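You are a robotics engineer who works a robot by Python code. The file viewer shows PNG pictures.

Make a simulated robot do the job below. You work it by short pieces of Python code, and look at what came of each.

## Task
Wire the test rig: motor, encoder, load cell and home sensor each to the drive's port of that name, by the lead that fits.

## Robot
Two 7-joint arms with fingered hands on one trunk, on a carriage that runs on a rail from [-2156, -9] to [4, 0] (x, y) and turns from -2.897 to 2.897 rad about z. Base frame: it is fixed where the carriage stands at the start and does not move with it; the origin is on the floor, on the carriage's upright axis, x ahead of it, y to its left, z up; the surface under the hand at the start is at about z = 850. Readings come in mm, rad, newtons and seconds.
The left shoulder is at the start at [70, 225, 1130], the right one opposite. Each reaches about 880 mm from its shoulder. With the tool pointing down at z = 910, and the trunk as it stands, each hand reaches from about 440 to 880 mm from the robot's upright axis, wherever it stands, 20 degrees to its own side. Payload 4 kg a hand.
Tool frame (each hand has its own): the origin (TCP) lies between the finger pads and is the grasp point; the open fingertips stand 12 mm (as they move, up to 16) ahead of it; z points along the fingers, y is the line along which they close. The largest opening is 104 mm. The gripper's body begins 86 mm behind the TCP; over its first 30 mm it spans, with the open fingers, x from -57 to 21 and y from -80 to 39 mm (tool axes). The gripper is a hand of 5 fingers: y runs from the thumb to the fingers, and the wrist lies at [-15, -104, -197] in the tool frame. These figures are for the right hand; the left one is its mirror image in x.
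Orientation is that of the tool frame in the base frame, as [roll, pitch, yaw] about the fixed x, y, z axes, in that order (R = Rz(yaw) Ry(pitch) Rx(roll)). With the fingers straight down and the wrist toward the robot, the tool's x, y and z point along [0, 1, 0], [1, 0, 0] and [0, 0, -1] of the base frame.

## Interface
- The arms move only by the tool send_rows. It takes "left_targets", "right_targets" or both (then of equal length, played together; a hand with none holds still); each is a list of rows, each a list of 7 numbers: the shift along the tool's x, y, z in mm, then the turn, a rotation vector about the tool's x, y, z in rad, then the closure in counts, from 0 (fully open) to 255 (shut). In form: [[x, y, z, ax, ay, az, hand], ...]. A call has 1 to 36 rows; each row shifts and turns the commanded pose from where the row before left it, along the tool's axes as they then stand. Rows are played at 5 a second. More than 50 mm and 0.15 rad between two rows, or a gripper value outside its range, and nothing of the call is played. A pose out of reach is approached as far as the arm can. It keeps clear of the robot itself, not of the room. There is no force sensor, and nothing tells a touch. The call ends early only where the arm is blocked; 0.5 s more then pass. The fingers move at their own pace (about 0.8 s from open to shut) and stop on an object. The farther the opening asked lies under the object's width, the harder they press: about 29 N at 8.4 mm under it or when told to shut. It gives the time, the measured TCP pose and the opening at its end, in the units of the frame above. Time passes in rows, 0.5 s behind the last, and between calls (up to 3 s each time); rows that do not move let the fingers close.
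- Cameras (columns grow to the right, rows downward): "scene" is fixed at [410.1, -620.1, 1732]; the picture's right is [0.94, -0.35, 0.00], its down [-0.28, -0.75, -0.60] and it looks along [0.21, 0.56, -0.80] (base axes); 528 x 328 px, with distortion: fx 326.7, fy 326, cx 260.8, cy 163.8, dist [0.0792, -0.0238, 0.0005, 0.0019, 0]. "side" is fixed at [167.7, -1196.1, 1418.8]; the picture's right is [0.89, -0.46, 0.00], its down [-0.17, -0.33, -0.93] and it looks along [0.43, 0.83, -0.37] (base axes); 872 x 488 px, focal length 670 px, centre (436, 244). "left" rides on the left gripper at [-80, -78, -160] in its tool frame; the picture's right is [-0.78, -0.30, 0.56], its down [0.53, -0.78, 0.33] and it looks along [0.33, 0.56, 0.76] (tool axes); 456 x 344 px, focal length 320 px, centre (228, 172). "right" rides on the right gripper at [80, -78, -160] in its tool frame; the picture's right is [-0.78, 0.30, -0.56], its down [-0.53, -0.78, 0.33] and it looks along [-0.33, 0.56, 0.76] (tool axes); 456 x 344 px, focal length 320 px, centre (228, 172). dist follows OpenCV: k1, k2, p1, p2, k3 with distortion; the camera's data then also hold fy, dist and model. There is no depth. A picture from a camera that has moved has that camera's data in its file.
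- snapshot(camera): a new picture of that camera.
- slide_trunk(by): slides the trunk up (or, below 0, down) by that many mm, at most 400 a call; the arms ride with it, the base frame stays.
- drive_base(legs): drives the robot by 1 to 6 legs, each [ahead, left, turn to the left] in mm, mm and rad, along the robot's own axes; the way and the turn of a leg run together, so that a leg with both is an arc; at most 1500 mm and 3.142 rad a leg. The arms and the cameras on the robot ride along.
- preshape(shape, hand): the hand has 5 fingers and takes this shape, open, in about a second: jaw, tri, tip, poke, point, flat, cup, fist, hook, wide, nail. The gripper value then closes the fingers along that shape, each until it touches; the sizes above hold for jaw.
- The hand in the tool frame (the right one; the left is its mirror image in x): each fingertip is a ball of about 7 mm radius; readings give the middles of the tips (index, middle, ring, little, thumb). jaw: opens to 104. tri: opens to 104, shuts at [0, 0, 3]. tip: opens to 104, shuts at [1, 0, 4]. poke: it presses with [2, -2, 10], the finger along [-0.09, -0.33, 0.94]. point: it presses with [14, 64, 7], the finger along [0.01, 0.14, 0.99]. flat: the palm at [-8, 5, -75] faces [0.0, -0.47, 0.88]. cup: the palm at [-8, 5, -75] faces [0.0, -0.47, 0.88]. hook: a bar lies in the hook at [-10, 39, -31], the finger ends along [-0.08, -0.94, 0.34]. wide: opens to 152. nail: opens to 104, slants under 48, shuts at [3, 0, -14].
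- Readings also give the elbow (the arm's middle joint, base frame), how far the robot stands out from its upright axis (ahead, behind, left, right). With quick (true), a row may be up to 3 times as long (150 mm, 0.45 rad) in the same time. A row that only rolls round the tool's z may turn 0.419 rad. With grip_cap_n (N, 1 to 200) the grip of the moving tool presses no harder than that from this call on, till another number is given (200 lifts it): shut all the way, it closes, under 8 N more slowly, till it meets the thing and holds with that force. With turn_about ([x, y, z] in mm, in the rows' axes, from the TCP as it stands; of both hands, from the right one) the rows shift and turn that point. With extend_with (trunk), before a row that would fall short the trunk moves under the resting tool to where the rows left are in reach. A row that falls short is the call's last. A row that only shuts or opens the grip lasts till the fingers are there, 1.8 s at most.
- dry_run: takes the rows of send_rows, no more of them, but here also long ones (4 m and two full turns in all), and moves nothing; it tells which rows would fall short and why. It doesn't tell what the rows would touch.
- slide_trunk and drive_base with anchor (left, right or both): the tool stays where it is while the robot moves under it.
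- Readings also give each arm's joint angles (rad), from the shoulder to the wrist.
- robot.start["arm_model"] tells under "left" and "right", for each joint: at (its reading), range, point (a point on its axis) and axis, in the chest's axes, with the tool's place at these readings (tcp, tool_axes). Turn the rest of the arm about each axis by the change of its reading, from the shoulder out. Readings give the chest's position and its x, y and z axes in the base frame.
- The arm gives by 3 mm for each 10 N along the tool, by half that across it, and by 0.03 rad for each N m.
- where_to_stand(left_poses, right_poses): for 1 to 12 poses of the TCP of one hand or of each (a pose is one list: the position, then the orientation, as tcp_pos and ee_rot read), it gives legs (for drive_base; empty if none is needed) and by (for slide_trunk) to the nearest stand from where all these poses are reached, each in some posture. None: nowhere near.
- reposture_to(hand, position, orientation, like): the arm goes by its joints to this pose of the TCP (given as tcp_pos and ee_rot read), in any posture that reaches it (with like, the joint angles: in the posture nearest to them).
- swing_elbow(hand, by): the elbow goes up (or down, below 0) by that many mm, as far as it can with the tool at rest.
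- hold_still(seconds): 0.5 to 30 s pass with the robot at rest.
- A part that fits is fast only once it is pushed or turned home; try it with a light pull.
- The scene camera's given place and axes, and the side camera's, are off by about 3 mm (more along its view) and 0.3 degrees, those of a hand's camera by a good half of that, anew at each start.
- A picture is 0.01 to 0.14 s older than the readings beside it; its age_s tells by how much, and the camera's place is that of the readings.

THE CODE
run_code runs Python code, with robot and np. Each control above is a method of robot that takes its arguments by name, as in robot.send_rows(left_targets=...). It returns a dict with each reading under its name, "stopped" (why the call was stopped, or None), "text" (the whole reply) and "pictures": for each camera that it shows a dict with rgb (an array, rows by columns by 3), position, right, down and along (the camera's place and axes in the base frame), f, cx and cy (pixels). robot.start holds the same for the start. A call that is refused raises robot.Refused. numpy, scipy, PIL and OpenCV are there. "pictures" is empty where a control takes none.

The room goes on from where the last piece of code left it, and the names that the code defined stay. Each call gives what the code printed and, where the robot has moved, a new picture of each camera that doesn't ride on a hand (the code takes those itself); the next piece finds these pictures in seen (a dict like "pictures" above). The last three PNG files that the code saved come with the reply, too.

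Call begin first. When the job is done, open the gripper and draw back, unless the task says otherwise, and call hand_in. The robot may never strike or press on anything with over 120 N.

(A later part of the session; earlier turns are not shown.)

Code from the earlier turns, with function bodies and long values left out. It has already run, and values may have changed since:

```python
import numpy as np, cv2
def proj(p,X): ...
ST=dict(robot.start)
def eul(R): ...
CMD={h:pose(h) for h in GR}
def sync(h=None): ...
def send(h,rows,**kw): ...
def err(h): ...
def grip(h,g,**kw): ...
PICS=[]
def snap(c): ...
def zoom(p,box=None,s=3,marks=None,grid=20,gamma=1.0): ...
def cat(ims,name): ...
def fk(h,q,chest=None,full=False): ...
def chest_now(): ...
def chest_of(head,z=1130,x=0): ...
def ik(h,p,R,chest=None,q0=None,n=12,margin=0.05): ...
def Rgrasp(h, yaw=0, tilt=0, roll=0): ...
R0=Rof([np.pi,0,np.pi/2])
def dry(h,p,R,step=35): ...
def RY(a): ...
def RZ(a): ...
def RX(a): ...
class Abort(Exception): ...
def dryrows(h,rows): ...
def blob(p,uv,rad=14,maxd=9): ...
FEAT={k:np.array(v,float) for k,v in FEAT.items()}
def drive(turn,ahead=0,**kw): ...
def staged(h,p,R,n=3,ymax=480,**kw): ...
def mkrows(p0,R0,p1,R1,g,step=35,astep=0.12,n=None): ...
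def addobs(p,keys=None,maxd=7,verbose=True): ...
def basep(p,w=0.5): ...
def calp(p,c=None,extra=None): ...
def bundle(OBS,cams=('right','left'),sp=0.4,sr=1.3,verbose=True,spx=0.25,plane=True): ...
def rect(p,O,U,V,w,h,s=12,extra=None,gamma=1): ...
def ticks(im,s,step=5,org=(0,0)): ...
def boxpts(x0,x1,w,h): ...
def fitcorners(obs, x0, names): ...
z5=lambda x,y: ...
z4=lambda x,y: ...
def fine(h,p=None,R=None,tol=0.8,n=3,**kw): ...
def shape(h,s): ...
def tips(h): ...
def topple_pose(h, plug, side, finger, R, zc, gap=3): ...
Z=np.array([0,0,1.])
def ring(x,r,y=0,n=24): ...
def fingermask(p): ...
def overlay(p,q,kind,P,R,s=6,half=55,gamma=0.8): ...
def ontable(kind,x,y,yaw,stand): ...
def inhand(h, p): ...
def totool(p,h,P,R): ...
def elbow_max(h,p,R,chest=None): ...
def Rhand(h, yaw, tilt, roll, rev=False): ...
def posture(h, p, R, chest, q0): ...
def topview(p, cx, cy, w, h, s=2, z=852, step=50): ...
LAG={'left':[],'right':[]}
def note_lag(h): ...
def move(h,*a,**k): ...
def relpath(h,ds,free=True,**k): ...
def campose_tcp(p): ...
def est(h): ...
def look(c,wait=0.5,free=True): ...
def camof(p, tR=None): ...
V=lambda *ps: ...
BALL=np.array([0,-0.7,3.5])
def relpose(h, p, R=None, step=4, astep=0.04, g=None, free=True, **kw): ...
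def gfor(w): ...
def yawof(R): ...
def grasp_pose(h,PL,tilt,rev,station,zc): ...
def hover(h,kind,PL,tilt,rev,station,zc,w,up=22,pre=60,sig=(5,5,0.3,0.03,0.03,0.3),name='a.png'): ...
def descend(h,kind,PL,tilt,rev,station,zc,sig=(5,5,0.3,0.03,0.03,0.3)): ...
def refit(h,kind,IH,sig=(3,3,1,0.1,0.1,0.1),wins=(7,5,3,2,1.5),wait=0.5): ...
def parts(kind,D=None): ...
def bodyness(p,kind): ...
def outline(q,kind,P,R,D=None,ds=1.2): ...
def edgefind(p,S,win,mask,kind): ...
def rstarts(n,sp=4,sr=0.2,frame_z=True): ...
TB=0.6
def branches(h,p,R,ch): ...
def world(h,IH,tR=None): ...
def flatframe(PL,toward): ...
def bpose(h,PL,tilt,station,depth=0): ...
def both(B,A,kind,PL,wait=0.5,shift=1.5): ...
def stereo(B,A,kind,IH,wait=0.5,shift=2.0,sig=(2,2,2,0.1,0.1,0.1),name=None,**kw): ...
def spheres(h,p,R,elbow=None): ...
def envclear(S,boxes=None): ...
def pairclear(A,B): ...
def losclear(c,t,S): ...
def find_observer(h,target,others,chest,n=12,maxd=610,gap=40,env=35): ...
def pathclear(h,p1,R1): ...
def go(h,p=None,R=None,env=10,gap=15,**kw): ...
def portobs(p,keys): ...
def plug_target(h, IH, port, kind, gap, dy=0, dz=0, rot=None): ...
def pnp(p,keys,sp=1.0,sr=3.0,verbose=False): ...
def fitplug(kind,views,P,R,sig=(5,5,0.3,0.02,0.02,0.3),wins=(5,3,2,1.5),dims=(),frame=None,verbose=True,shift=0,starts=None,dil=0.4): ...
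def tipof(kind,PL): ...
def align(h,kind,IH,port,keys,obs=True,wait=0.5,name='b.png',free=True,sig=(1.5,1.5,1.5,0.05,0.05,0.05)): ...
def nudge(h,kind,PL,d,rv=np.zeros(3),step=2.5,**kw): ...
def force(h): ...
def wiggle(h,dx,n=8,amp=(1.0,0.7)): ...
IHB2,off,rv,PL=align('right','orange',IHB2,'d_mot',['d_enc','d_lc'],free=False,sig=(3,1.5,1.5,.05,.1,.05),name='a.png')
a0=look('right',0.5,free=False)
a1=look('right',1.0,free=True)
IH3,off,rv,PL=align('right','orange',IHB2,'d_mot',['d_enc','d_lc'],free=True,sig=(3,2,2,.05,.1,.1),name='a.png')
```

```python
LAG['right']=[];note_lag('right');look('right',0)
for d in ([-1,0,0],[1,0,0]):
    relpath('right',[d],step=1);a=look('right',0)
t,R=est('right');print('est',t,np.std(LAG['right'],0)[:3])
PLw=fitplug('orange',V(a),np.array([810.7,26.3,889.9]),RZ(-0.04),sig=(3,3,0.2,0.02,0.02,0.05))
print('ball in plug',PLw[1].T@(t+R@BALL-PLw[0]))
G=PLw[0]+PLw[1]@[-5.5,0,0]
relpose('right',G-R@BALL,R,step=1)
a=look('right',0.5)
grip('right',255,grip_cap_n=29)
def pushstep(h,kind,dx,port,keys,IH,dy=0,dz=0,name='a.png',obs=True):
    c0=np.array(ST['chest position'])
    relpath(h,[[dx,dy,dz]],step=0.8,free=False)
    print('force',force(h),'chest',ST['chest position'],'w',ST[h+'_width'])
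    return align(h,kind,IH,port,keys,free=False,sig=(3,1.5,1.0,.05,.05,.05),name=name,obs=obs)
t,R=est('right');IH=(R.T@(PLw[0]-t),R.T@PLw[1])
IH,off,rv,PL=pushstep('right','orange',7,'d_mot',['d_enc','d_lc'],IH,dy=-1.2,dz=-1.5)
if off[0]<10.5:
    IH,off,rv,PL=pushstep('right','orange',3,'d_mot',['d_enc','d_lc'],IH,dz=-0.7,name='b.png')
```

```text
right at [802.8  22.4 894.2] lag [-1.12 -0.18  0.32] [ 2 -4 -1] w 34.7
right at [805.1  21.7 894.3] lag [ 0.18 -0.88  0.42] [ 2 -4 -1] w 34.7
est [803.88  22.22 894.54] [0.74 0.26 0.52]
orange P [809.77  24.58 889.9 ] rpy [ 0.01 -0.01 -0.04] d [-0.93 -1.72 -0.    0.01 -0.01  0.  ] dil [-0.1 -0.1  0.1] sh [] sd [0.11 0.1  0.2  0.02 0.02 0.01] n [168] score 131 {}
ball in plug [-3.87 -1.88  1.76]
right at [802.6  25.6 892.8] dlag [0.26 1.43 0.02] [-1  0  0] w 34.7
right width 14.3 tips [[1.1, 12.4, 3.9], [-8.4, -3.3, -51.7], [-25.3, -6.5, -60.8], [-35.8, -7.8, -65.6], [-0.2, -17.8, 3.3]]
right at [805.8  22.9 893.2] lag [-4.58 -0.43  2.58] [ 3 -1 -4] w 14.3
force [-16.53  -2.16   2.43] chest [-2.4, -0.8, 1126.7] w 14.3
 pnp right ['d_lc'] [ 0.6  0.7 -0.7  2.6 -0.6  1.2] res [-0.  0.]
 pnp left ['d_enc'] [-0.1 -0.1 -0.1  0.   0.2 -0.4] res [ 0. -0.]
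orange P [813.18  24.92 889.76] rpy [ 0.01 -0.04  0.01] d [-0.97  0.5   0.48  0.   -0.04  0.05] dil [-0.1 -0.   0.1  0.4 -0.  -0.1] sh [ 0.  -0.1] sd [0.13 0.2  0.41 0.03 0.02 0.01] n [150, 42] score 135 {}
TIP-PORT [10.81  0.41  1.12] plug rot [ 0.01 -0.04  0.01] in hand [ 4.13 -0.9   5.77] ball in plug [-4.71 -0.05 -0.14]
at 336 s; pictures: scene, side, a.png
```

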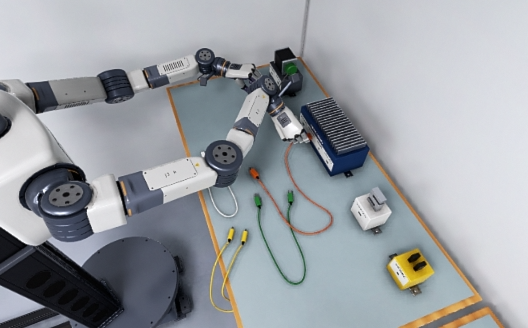

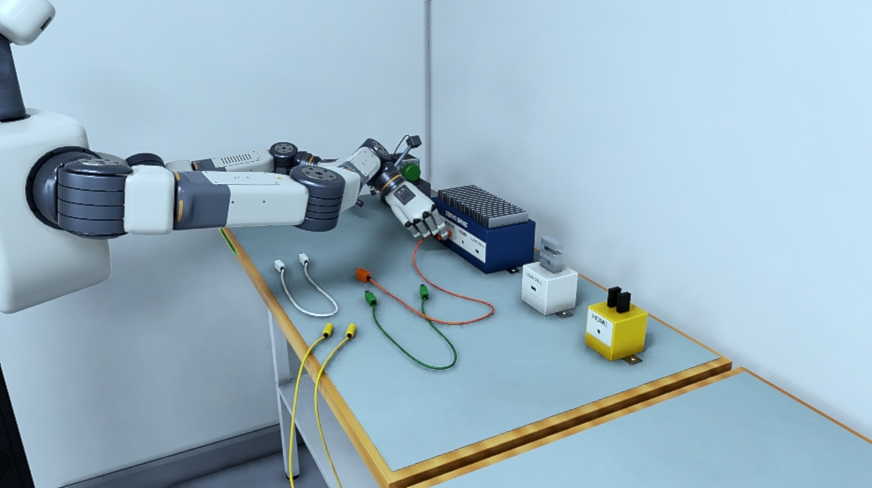

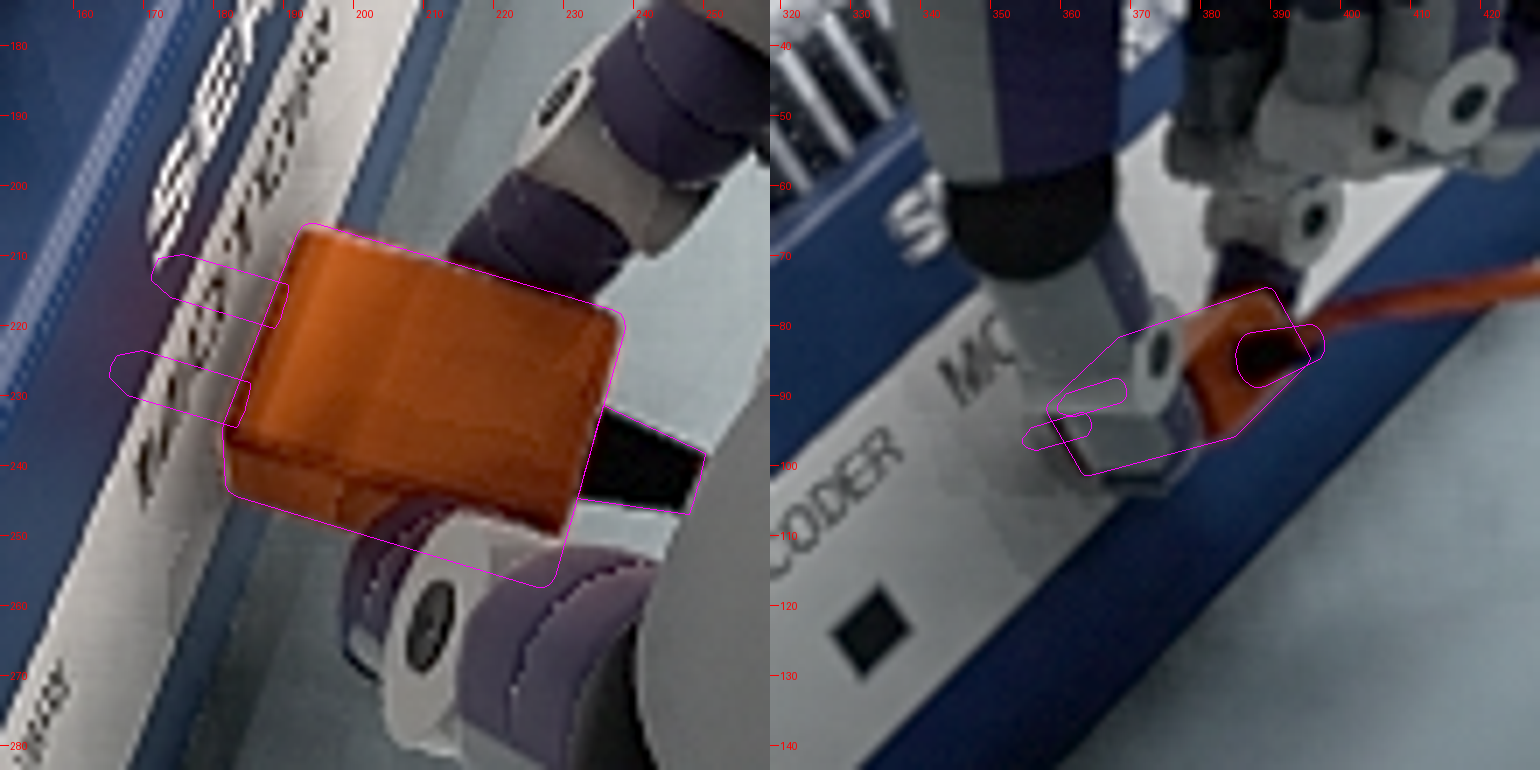

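```python
a0=PICS[-2]
IH,off,rv,PL=pushstep('right','orange',3.5,'d_mot',['d_enc','d_lc'],IH,dz=-0.7,name='a.png');a1=PICS[-2]
relpath('right',[[-7.0,0,2.2]],step=1,free=False);print(force('right'),ST['chest position'])
a2=look('right',0.5,free=False)
relpath('right',[[-2.2,0,0.5]],step=1,free=False);print('pull',force('right'),ST['chest position'])
a3=look('right',0.5,free=False)
relpath('right',[[2.6,0,-0.5]],step=1,free=False)
cat([zoom(x,(160,190,230,260),s=6,gamma=0.6,grid=10) for x in (a0,a1,a2,a3)],'b.png')
```

```text
right at [807.5  23.2 892.1] lag [-6.38 -0.13  2.18] [ 2 -1 -3] w 14.4
force [-27.34  -0.22  -2.06] chest [-2.6, -0.8, 1126.5] w 14.4
no port seen in right
 pnp left ['d_enc'] [-0.1 -0.2  0.2 -0.4 -0.3 -0.6] res [ 0. -0.]
orange P [813.77  23.69 889.71] rpy [-0.01 -0.03  0.02] d [-0.35 -0.2   0.21 -0.02  0.01  0.01] dil [-0.2  0.1  0.1  0.2  0.  -0.2] sh [-0.  0.] sd [0.11 0.19 0.39 0.03 0.02 0.01] n [147, 47] score 133 {}
TIP-PORT [11.41 -0.44  0.71] plug rot [-0.01 -0.03  0.02] in hand [ 3.95 -0.69  5.41] ball in plug [-4.36  0.22 -0.42]
right at [804.8  24.  892.6] lag [-2.08  0.67  0.48] [ 1 -4  2] w 14.0
[-5.47  5.46 -2.93] [-0.3, 0.2, 1126.2]
right at [805.   24.5 892.6] lag [ 0.32  1.17 -0.02] [-1 -5  2] w 13.9
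pull [ 7.42  8.95 -1.48] [0.9, 1.4, 1127.5]
right at [805.3  24.5 892.9] lag [-1.98  1.17  0.78] [-1 -5  2] w 12.8
at 344 s; pictures: scene, side, a.png, b.png
```

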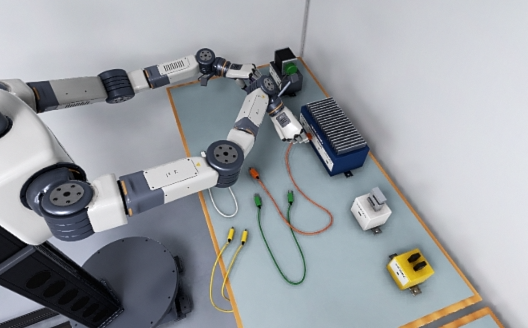

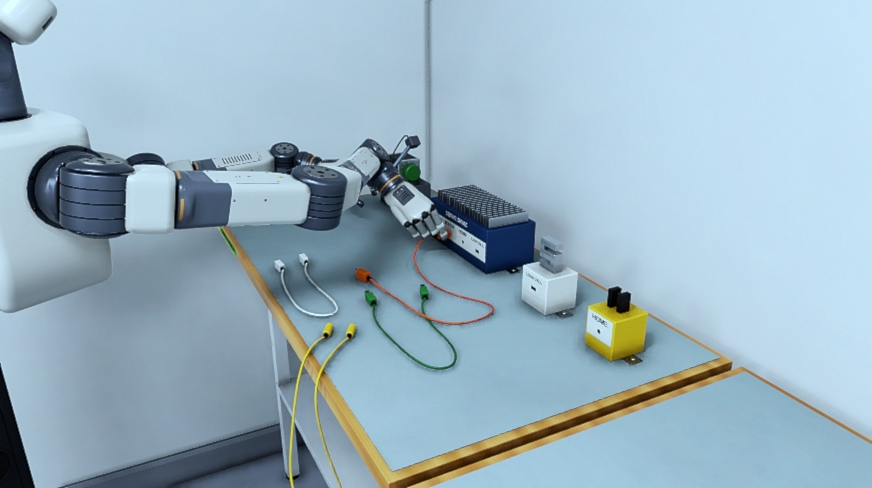

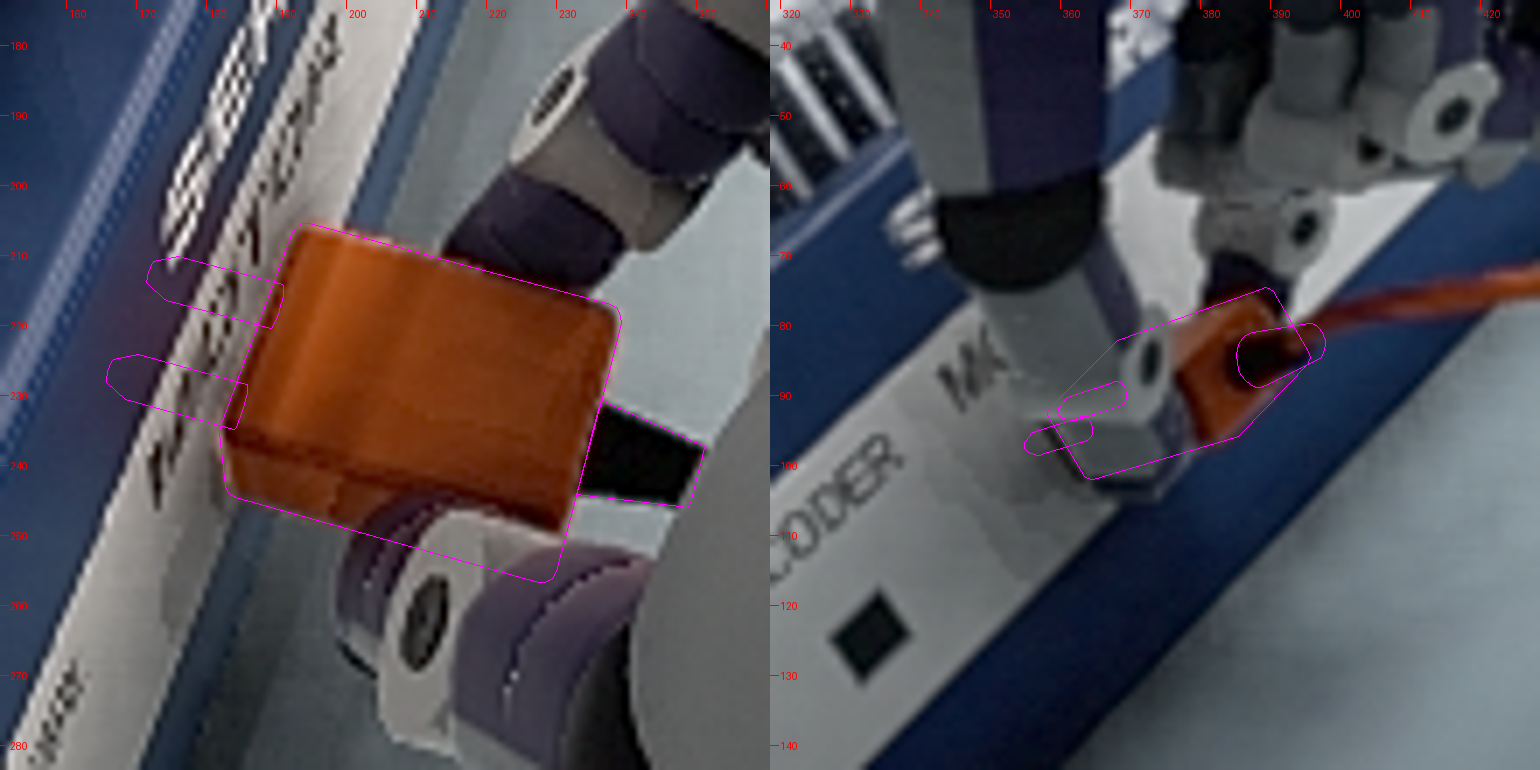

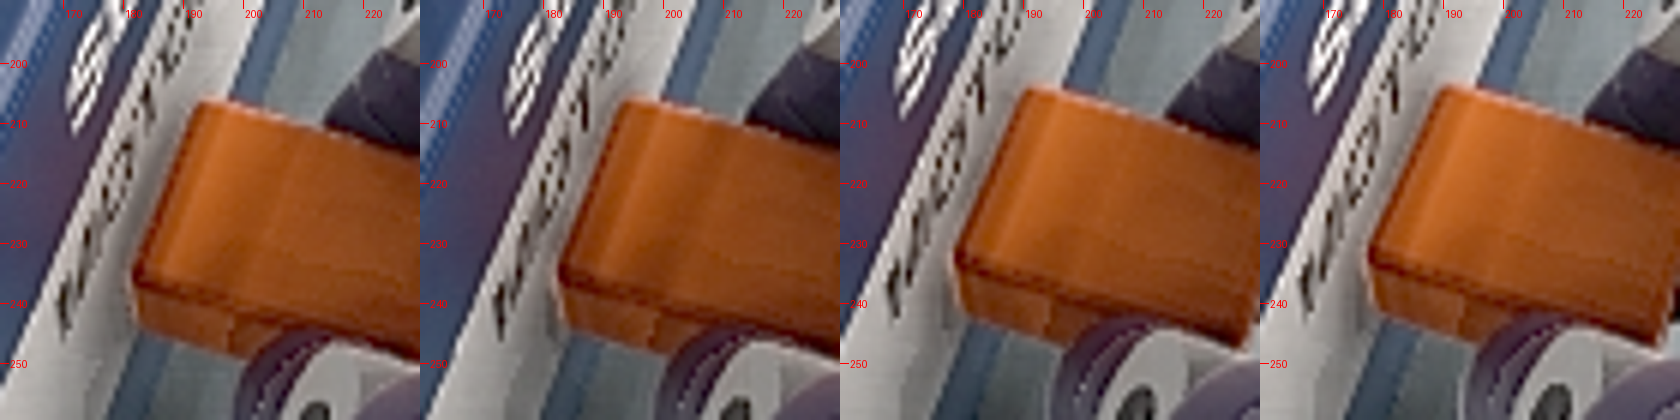

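```python
grip('right',gfor(33))
relpath('right',[[-8,0,25],[-25,0,35]],step=5)
a=look('right');b=look('left');s=snap('scene')
def seated(kind,port,pics,keys,name='a.png'):
    vs=[(p,pnp(p,keys)) for p in pics]
    PL=fitplug(kind,vs,FEAT[port]-[15.3,0,0],np.eye(3),sig=(3,0.3,0.3,0.05,0.05,0.05),wins=(4,3,2,1.5),shift=0.5 if len(pics)>1 else 0)
    print('GAP to face',round(FEAT[port][0]-PL[0][0]-15,2))
    cat([zoom(p,np.r_[proj(q,PL[0])-45,proj(q,PL[0])+45],s=8,gamma=0.7,grid=10) for p,q in vs],name);return PL
seated('orange','d_mot',[a,b],['d_enc','d_home','d_lc'])
topview(s,640,-40,1100,500,s=1.6).save('b.png')
```

```text
right width 37.2 tips [[0.2, 24.3, 4.5], [-9.4, -3.8, -49.5], [-25.6, -7.0, -57.3], [-36.9, -8.1, -63.6], [1.0, -26.4, 3.3]]
right at [772.1  24.1 952.4] lag [-2.18  0.77  0.28] [ 3 -3 -1] w 37.2
 pnp right ['d_enc', 'd_home', 'd_lc'] [ 0.   1.2  0.1  1.8 -0.1 -3.3] res [-0.1 -0.   0.1  0.2 -0.  -0.1]
 pnp left ['d_enc', 'd_home', 'd_lc'] [-0.1  1.1 -0.3  1.7  0.8 -0.4] res [-0.1  0.1  0.1 -0.   0.  -0. ]
orange P [814.04  25.   889.65] rpy [ 0.03 -0.01 -0.02] d [ 0.19  0.26 -0.18  0.03 -0.01 -0.02] dil [ 0.2  0.  -0.1  0.2  0.  -0. ] sh [0.3 0.2] sd [0.14 0.12 0.26 0.03 0.01 0.01] n [126, 78] score 155 {}
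GAP to face 0.11
at 349 s; pictures: scene, side, a.png, b.png
```

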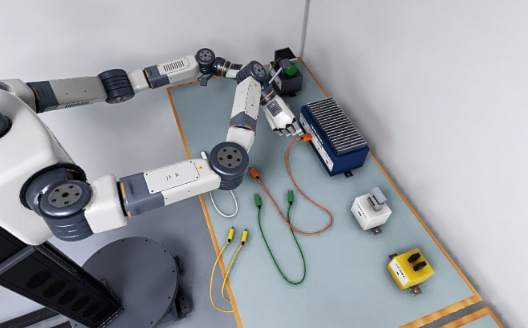

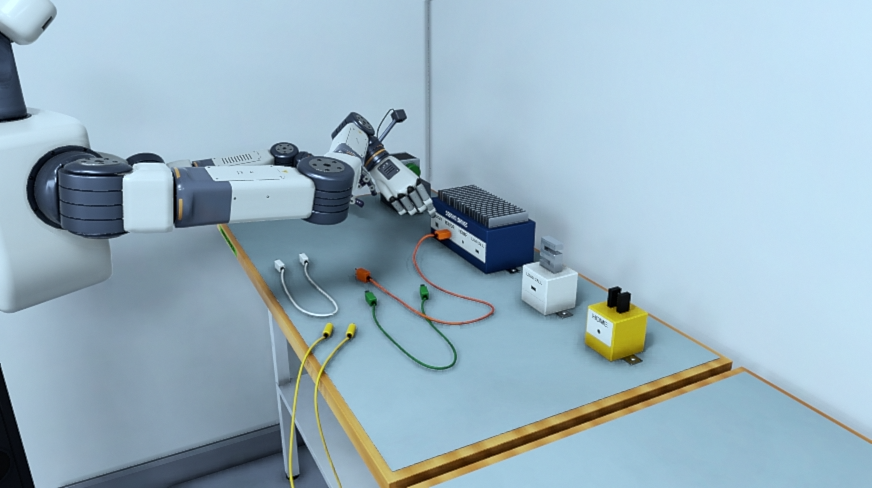

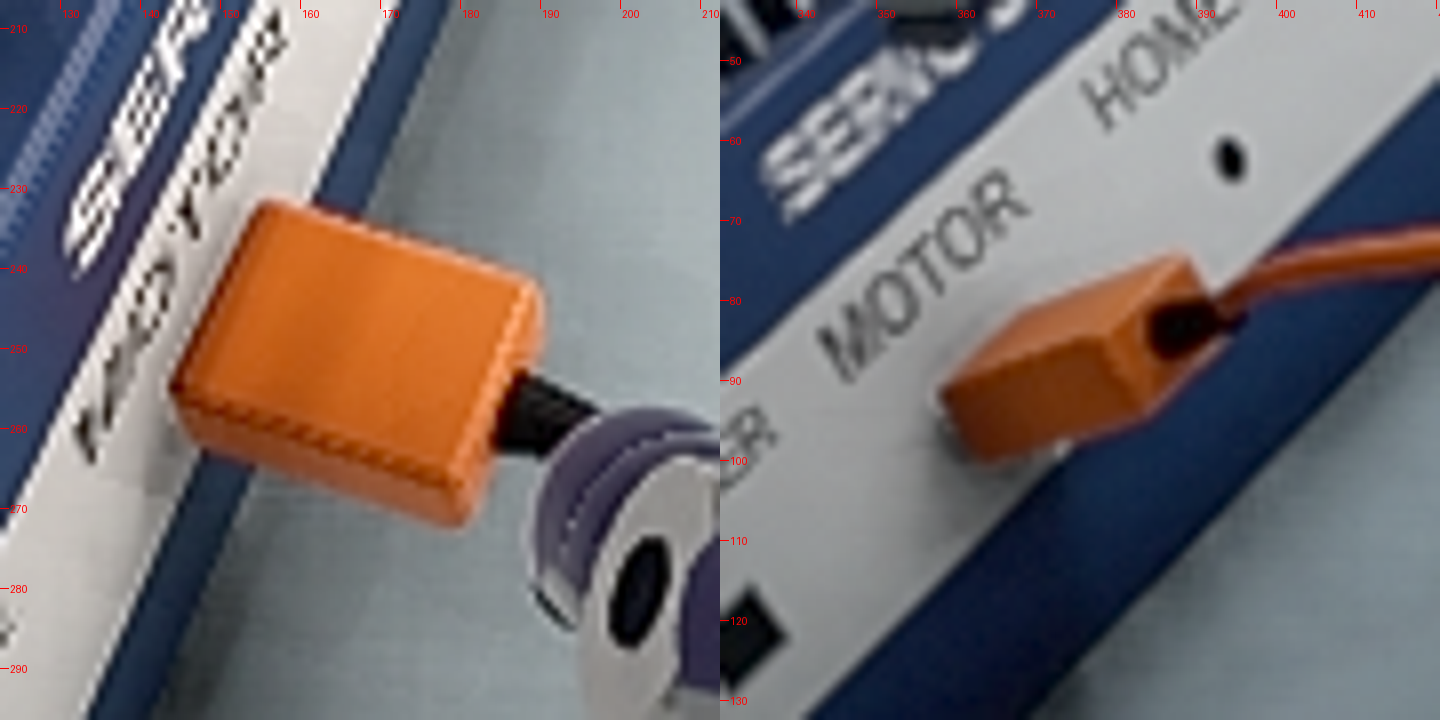

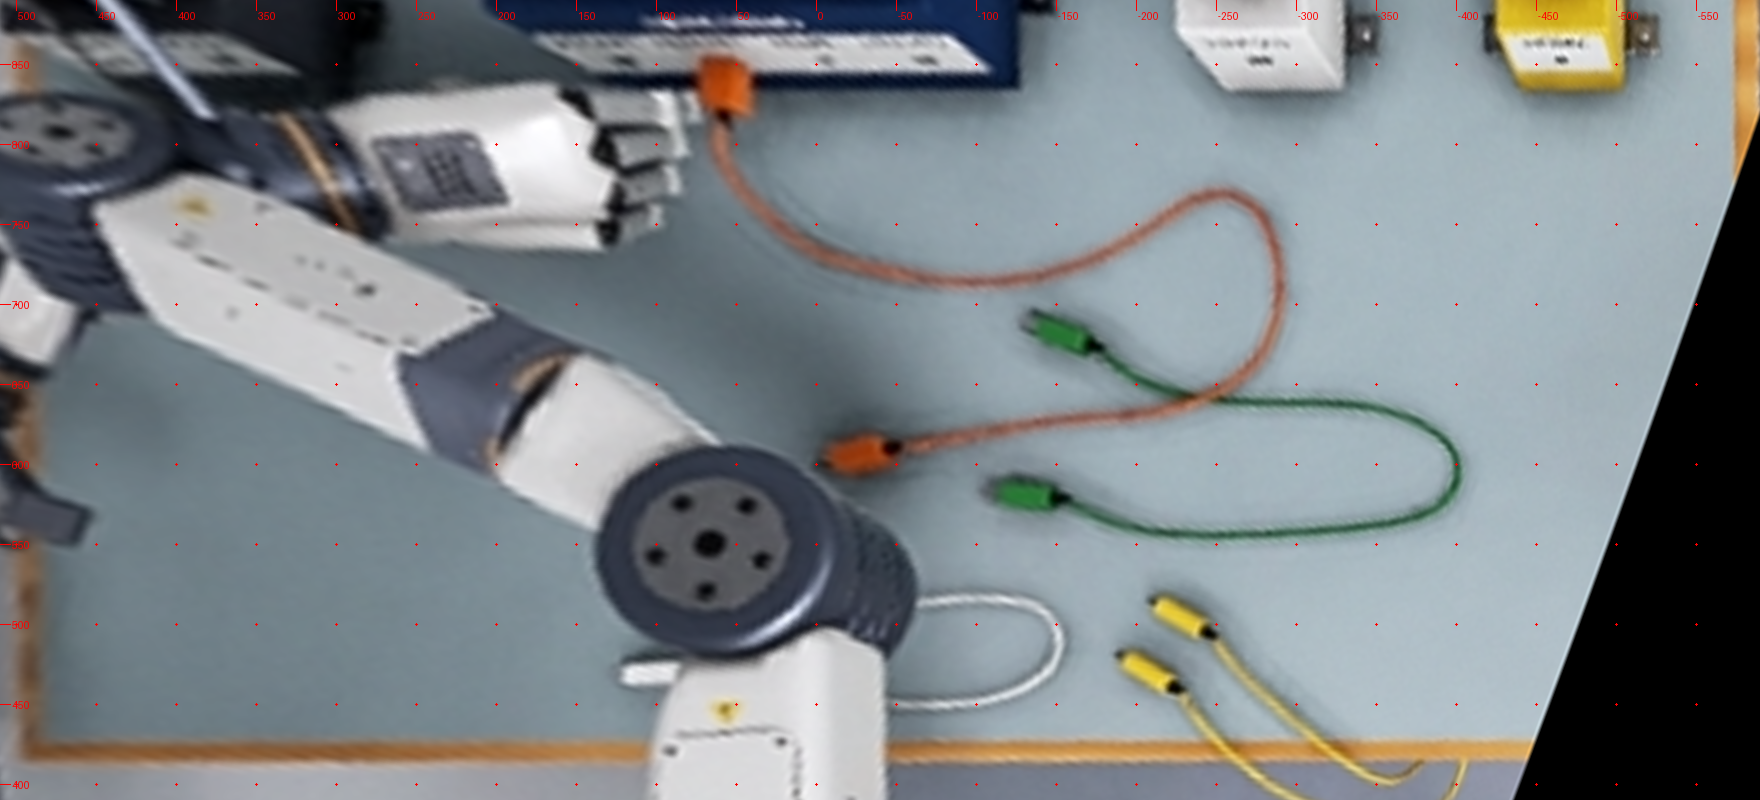

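```python
go('right',[700,-20,1010],Rhand('right',0.6,TB,-0.25))
go('right',[610,-90,1080],Rhand('right',1.4,0.5,-0.5))
go('left',[640,250,1040],RZ(-0.1)@RY(-0.3)@R0)
drive(-0.6)
O1=fitplug('orange',V(PICS[71]),*ontable('orange',600,-39,1.85,True),verbose=False) if False else ontable('orange',600,-39,1.85,True)
O1=hover('left','orange',O1,0,True,0,10.5,28,pre=70,up=28,sig=(5,5,0.3,0.1,0.1,0.3))
```

```text
right at [ 699.4  -19.4 1010.7] err [-0.6  0.6  0.7] [ 2 -1  0] w 37.2 elb [480.3, -292.3, 1119.5]
right at [ 611.   -93.2 1079.6] err [ 1.  -3.2 -0.4] [-1  2 -1] w 37.0 elb [324.7, -470.4, 1130.2]
left at [ 642.3  250.  1039.7] err [ 2.3  0.  -0.3] [4 3 0] w 28.7 elb [226.3, 453.7, 1125.2]
base [-1.0, -1.9, -0.135] chest [0.5, 0.5, 1132.0] L [673.5, -140.2, 1039.5] [440.3, 256.6, 1121.2] R [462.1, -411.2, 1080.5] [19.2, -575.6, 1118.4]
left at [600.  -41.6 935.6] err [-0.67 -2.79  1.6 ] [-4 -6 -1] w 29.2 elb [433.9, 256.1, 1088.4]
left at [600.8 -38.3 891. ] err [ 0.13  0.51 -1.  ] [ 0  5 -3] w 29.2 elb [429.9, 259.6, 1064.4]
orange P [597.16 -38.41 860.76] rpy [1.58 0.01 1.84] d [-2.84  0.59  0.01 -0.02  0.   -0.01] dil [ 0.2  0.  -0. ] sh [] sd [0.12 0.23 0.3  0.03 0.02 0.01] n [109] score 95 {}
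at 362 s; pictures: scene, side, a.png
```

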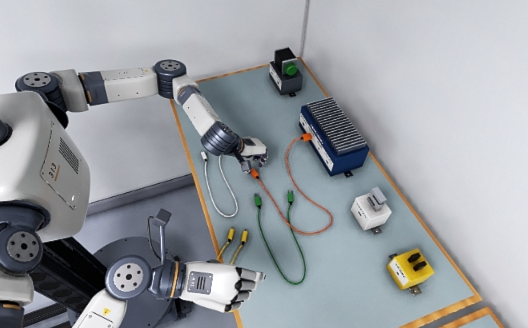

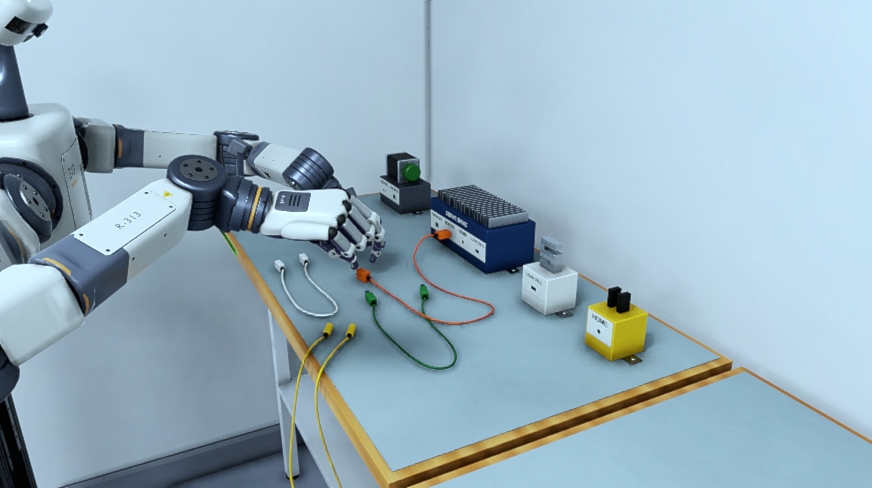

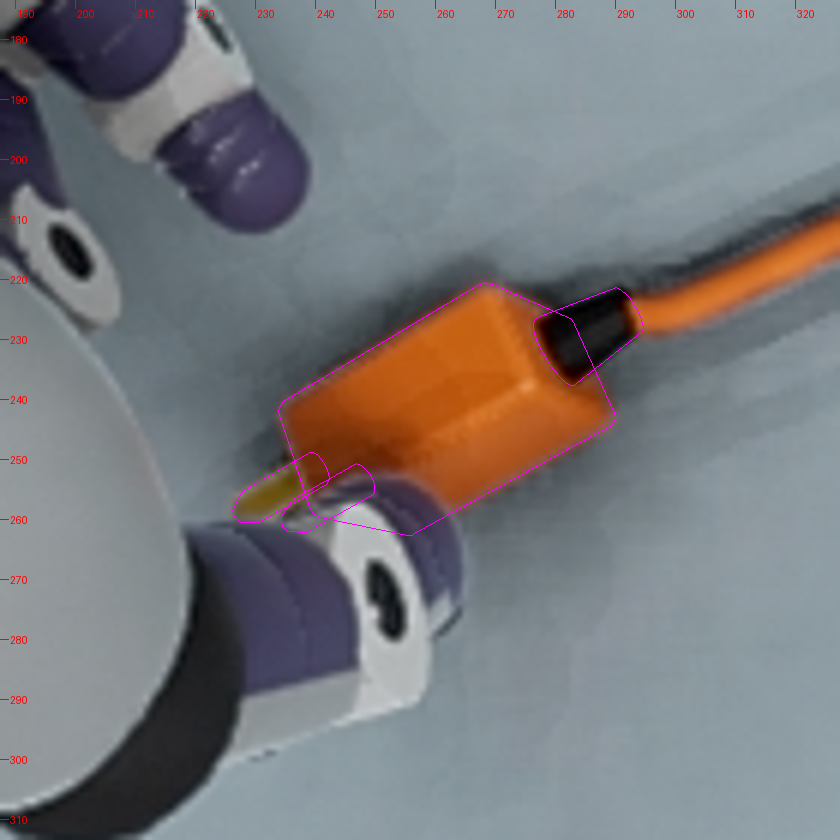

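```python
O1,IHA,a=descend('left','orange',O1,0,True,0,10.5)
grip('left',255,grip_cap_n=10)
relpath('left',[Z*30],step=5)
IHA,im=refit('left','orange',IHA);print(ST['left_width'])
assert ST['left_width']>6
go('left',[640,-110,1010],Rhand('left',1.7,0,0,True),step=15)
go('left',[660,-60,1080],Rhand('left',1.57,0,0,True),step=15)
s1=snap('side')
go('left',[670,80,1060],Rhand('left',1.4,0,0,True),step=15)
s2=snap('side')
cat([zoom(x,(260,120,540,400),s=3) for x in (s1,s2)],'a.png')
```

```text
left at [598.5 -36.4 878.6] dlag [0.67 1.82 0.6 ] [0 5 3] w 29.2
left at [599.4 -37.8 866.6] dlag [1.57 0.42 0.6 ] [0 5 3] w 29.2
orange P [597.59 -38.67 860.8 ] rpy [1.58 0.01 1.85] d [ 0.43 -0.26  0.04  0.01  0.    0.  ] dil [0.3 0.3 0. ] sh [] sd [0.11 0.21 0.3  0.02 0.01 0.01] n [146] score 127 {}
left at [598.5 -37.1 864.5] dlag [0.24 1.38 0.5 ] [ 0  5 -1] w 29.2
orange P [597.63 -38.7  860.82] rpy [1.58 0.01 1.85] d [ 0.04 -0.03  0.02 -0.    0.    0.  ] dil [0.3 0.1 0. ] sh [] sd [0.11 0.21 0.3  0.02 0.01 0.01] n [143] score 122 {}
in tool [-0.48 -0.68  3.22] [-1.56 -0.01 -0.  ]
left width 9.7 tips [[-0.6, 11.7, 4.3], [7.6, -3.2, -54.2], [25.0, -7.5, -60.7], [35.4, -7.9, -67.3], [-0.5, -12.8, 2.7]]
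left at [599.2 -37.9 894.1] lag [ 1.09  2.04 -0.71] [ 0 12  0] w 9.9
orange P [-0.33  0.15  3.34] rpy [-1.55  0.03  0.01] d [0.15 0.83 0.12 0.01 0.04 0.01] dil [-0.1 -0.1 -0. ] sh [] sd [0.45 0.44 0.9  0.02 0.03 0.02] n [87] score 80 {}
9.9
left at [ 640.3 -109.4 1009.9] err [ 0.3  0.6 -0.1] [ 4 -4  4] w 9.4 elb [440.2, 187.2, 1128.7]
left at [ 658.2  -61.5 1080.4] err [-1.8 -1.5  0.4] [ 2 -2 -4] w 9.5 elb [439.0, 231.8, 1165.6]
left at [ 671.5   79.8 1057.8] err [ 1.5 -0.2 -2.2] [-1  2 -3] w 9.5 elb [405.6, 361.3, 1131.3]
at 378 s; pictures: scene, side, a.png
```

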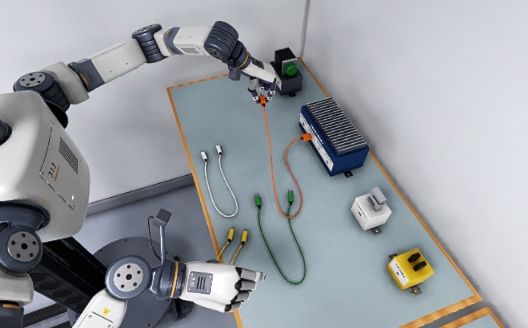

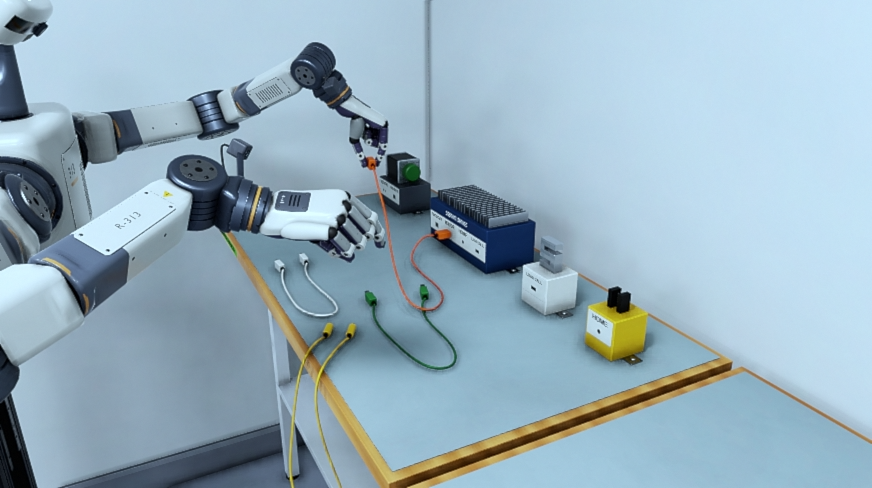

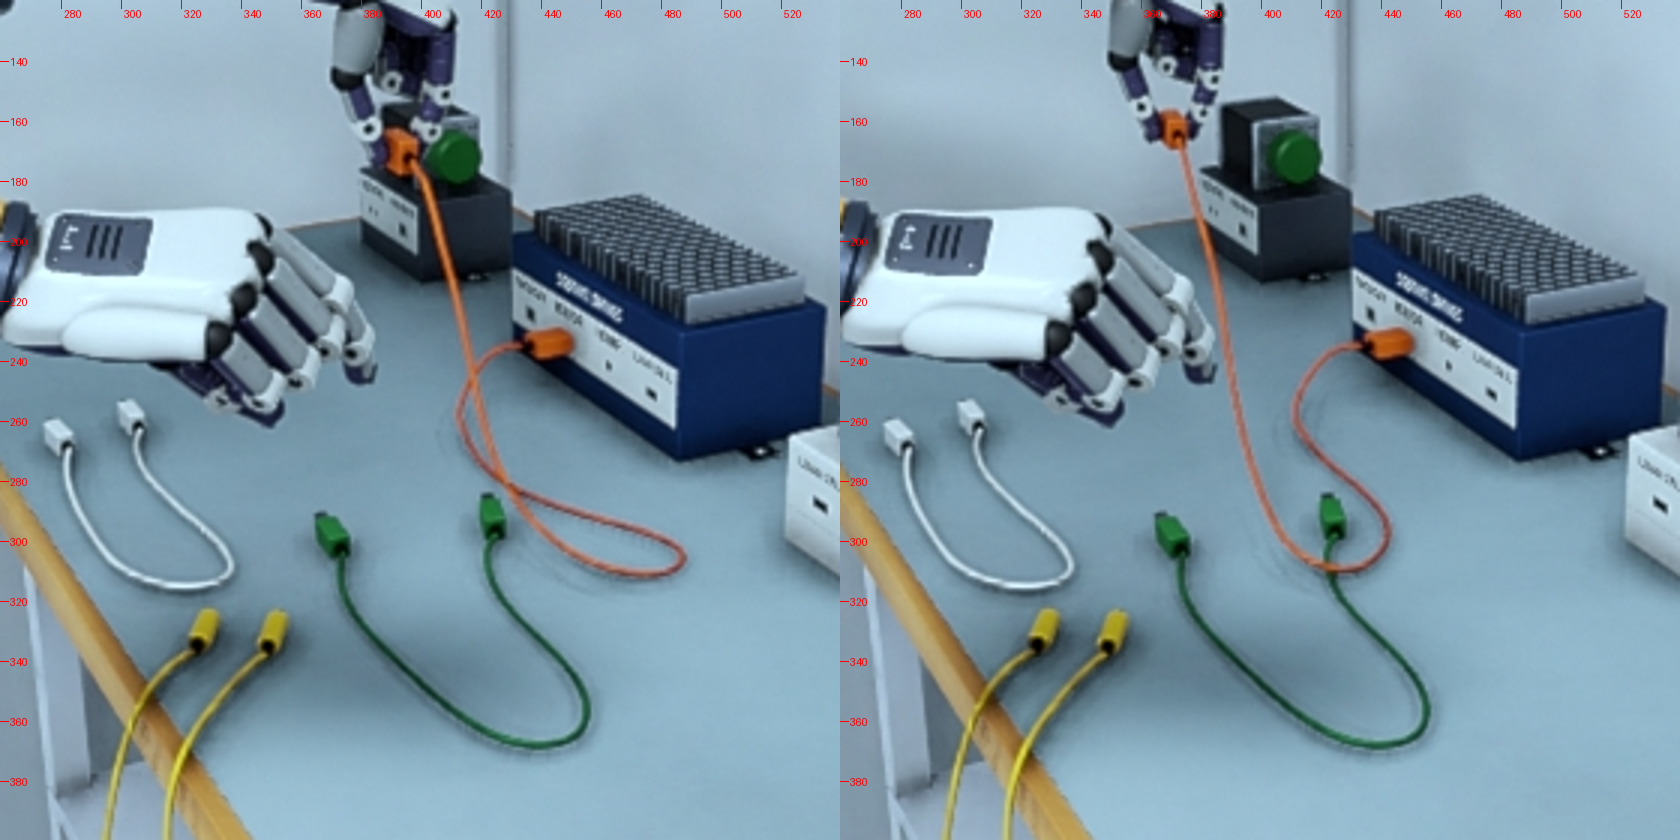

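```python
go('left',[740,0,1210],Rhand('left',1.57,0,-0.5,True),step=15)
s1=snap('side')
go('left',[745,160,1240],Rhand('left',1.4,0,-0.5,True),step=15)
s2=snap('side')
cat([zoom(x,(300,40,560,380),s=3) for x in (s1,s2)],'a.png')
```

```text
left at [ 739.1    1.7 1212.4] err [-0.9  1.7  2.4] [-5 -7  2] w 8.9 elb [428.2, 279.7, 1196.2]
left at [ 746.2  159.  1239.1] err [ 1.2 -1.  -0.9] [ 3 -2  3] w 8.8 elb [380.5, 396.8, 1181.5]
at 386 s; pictures: scene, side, a.png
```

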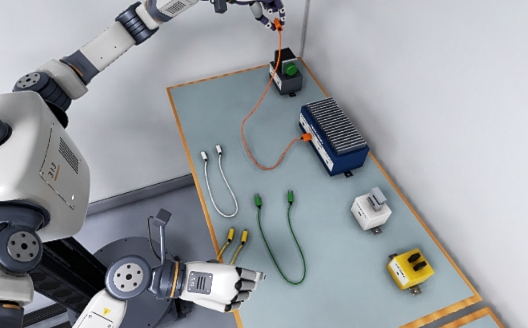

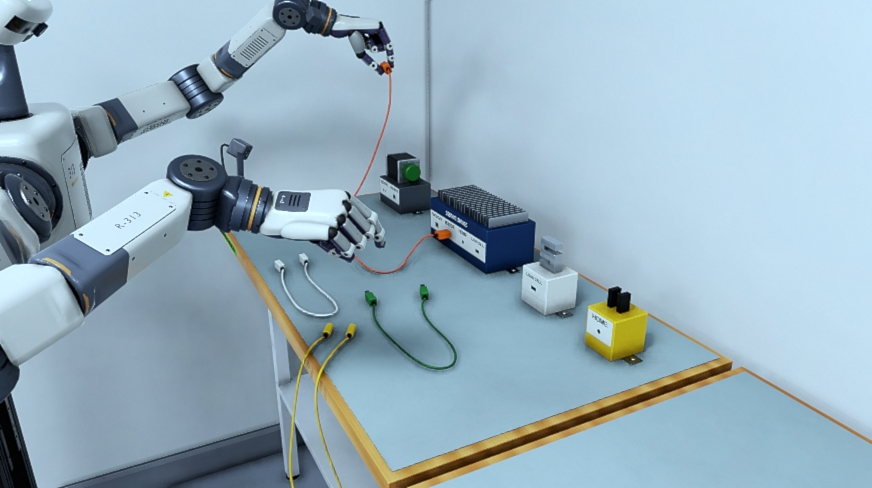

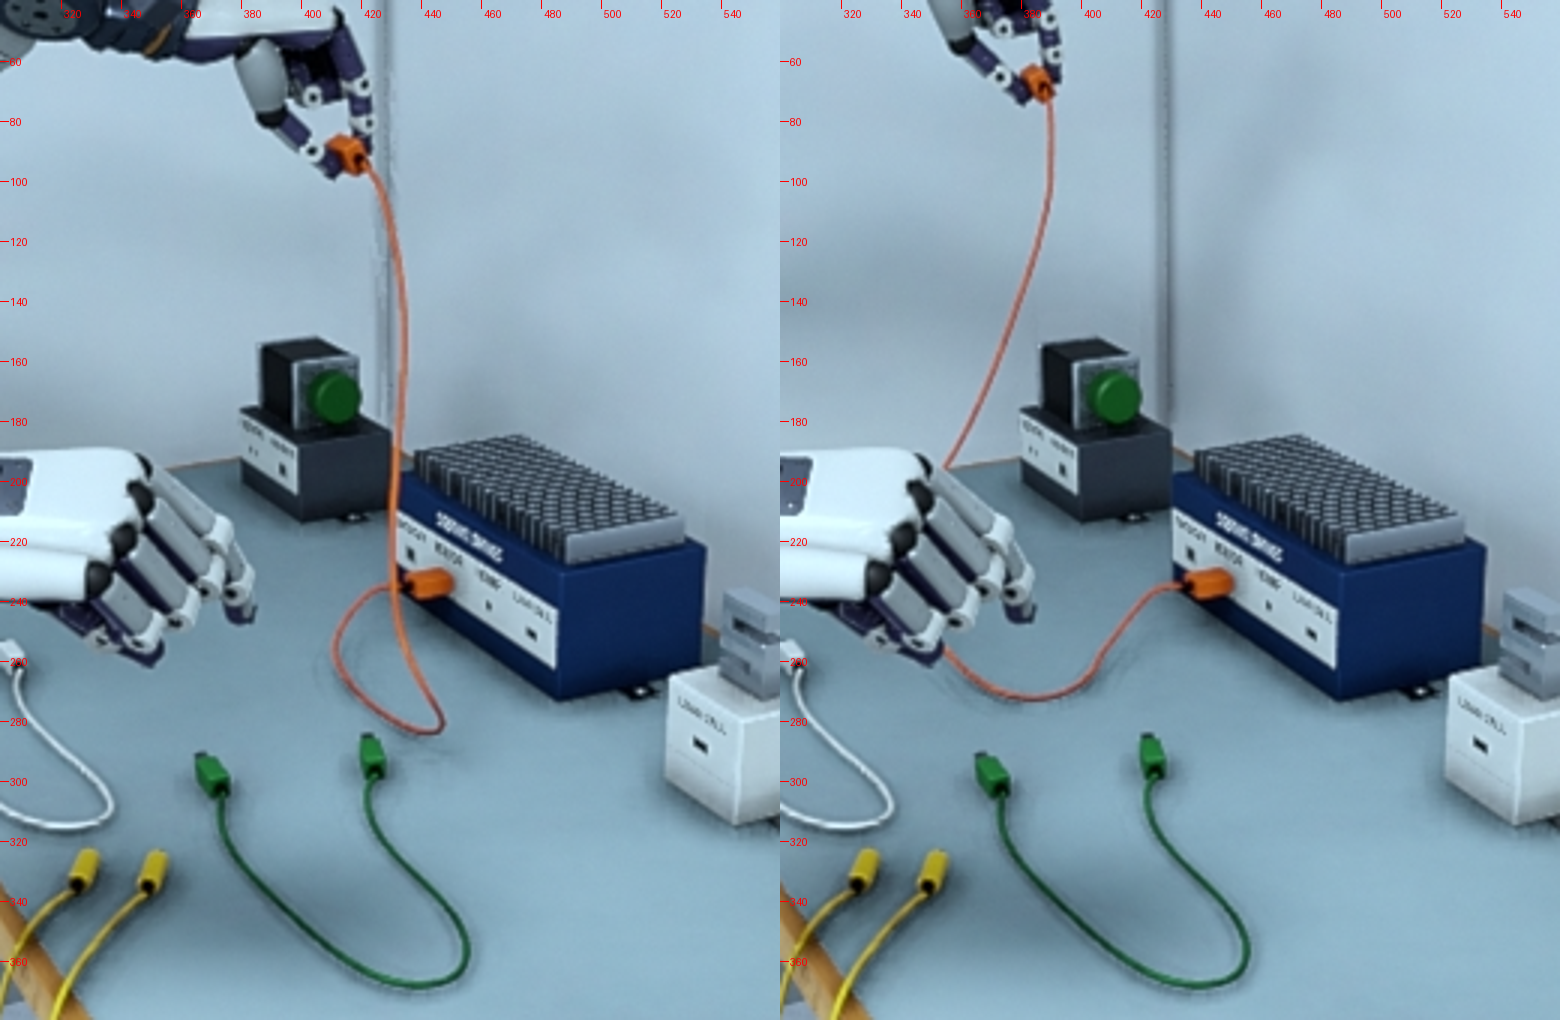

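```python
go('left',[710,260,1150],Rhand('left',1.2,0,-0.3,True),step=18)
drive(-0.47,anchor='left')
go('left',[700,350,1010],Rhand('left',0.9,0,-0.1,True),step=18)
go('left',[700,365,890],Rhand('left',0.5,0,0,True),step=15)
IHA,im=refit('left','orange',IHA,sig=(3,3,1,0.2,0.2,0.2));look('left',0)
s=snap('scene');im.save('a.png');topview(s,640,-40,1100,500,s=1.6).save('b.png');print(world('left',IHA)[0],eul(world('left',IHA)[1]),ST['left_joint angles'])
```

```text
left at [ 708.6  261.7 1151.2] err [-1.4  1.7  1.2] [3 7 0] w 9.3 elb [329.6, 466.3, 1145.5]
base [-0.7, -0.4, -0.614] chest [-0.3, 0.3, 1130.0] L [709.5, 258.3, 1150.9] [324.0, 455.9, 1145.0] R [221.0, -576.7, 1080.7] [-246.0, -515.0, 1118.0]
left at [ 701.1  348.2 1010.5] err [ 1.1 -1.8  0.5] [-1  0  0] w 9.3 elb [298.1, 464.2, 1141.8]
left at [699.6 366.5 889.5] err [-0.4  1.5 -0.5] [-2 -4  2] w 9.3 elb [342.3, 445.8, 1131.0]
orange P [-0.45  0.15  3.43] rpy [-1.55  0.01  0.02] d [-0.12  0.    0.09  0.01 -0.02  0.01] dil [-0.1 -0.1  0. ] sh [] sd [0.45 0.45 0.9  0.02 0.04 0.02] n [97] score 78 {}
[699.52 366.94 885.95] [ 1.59 -0.02  0.48] [1.494, 1.763, -1.66, 1.154, 2.267, -1.152, -1.248]
at 400 s; pictures: scene, side, a.png, b.png
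```

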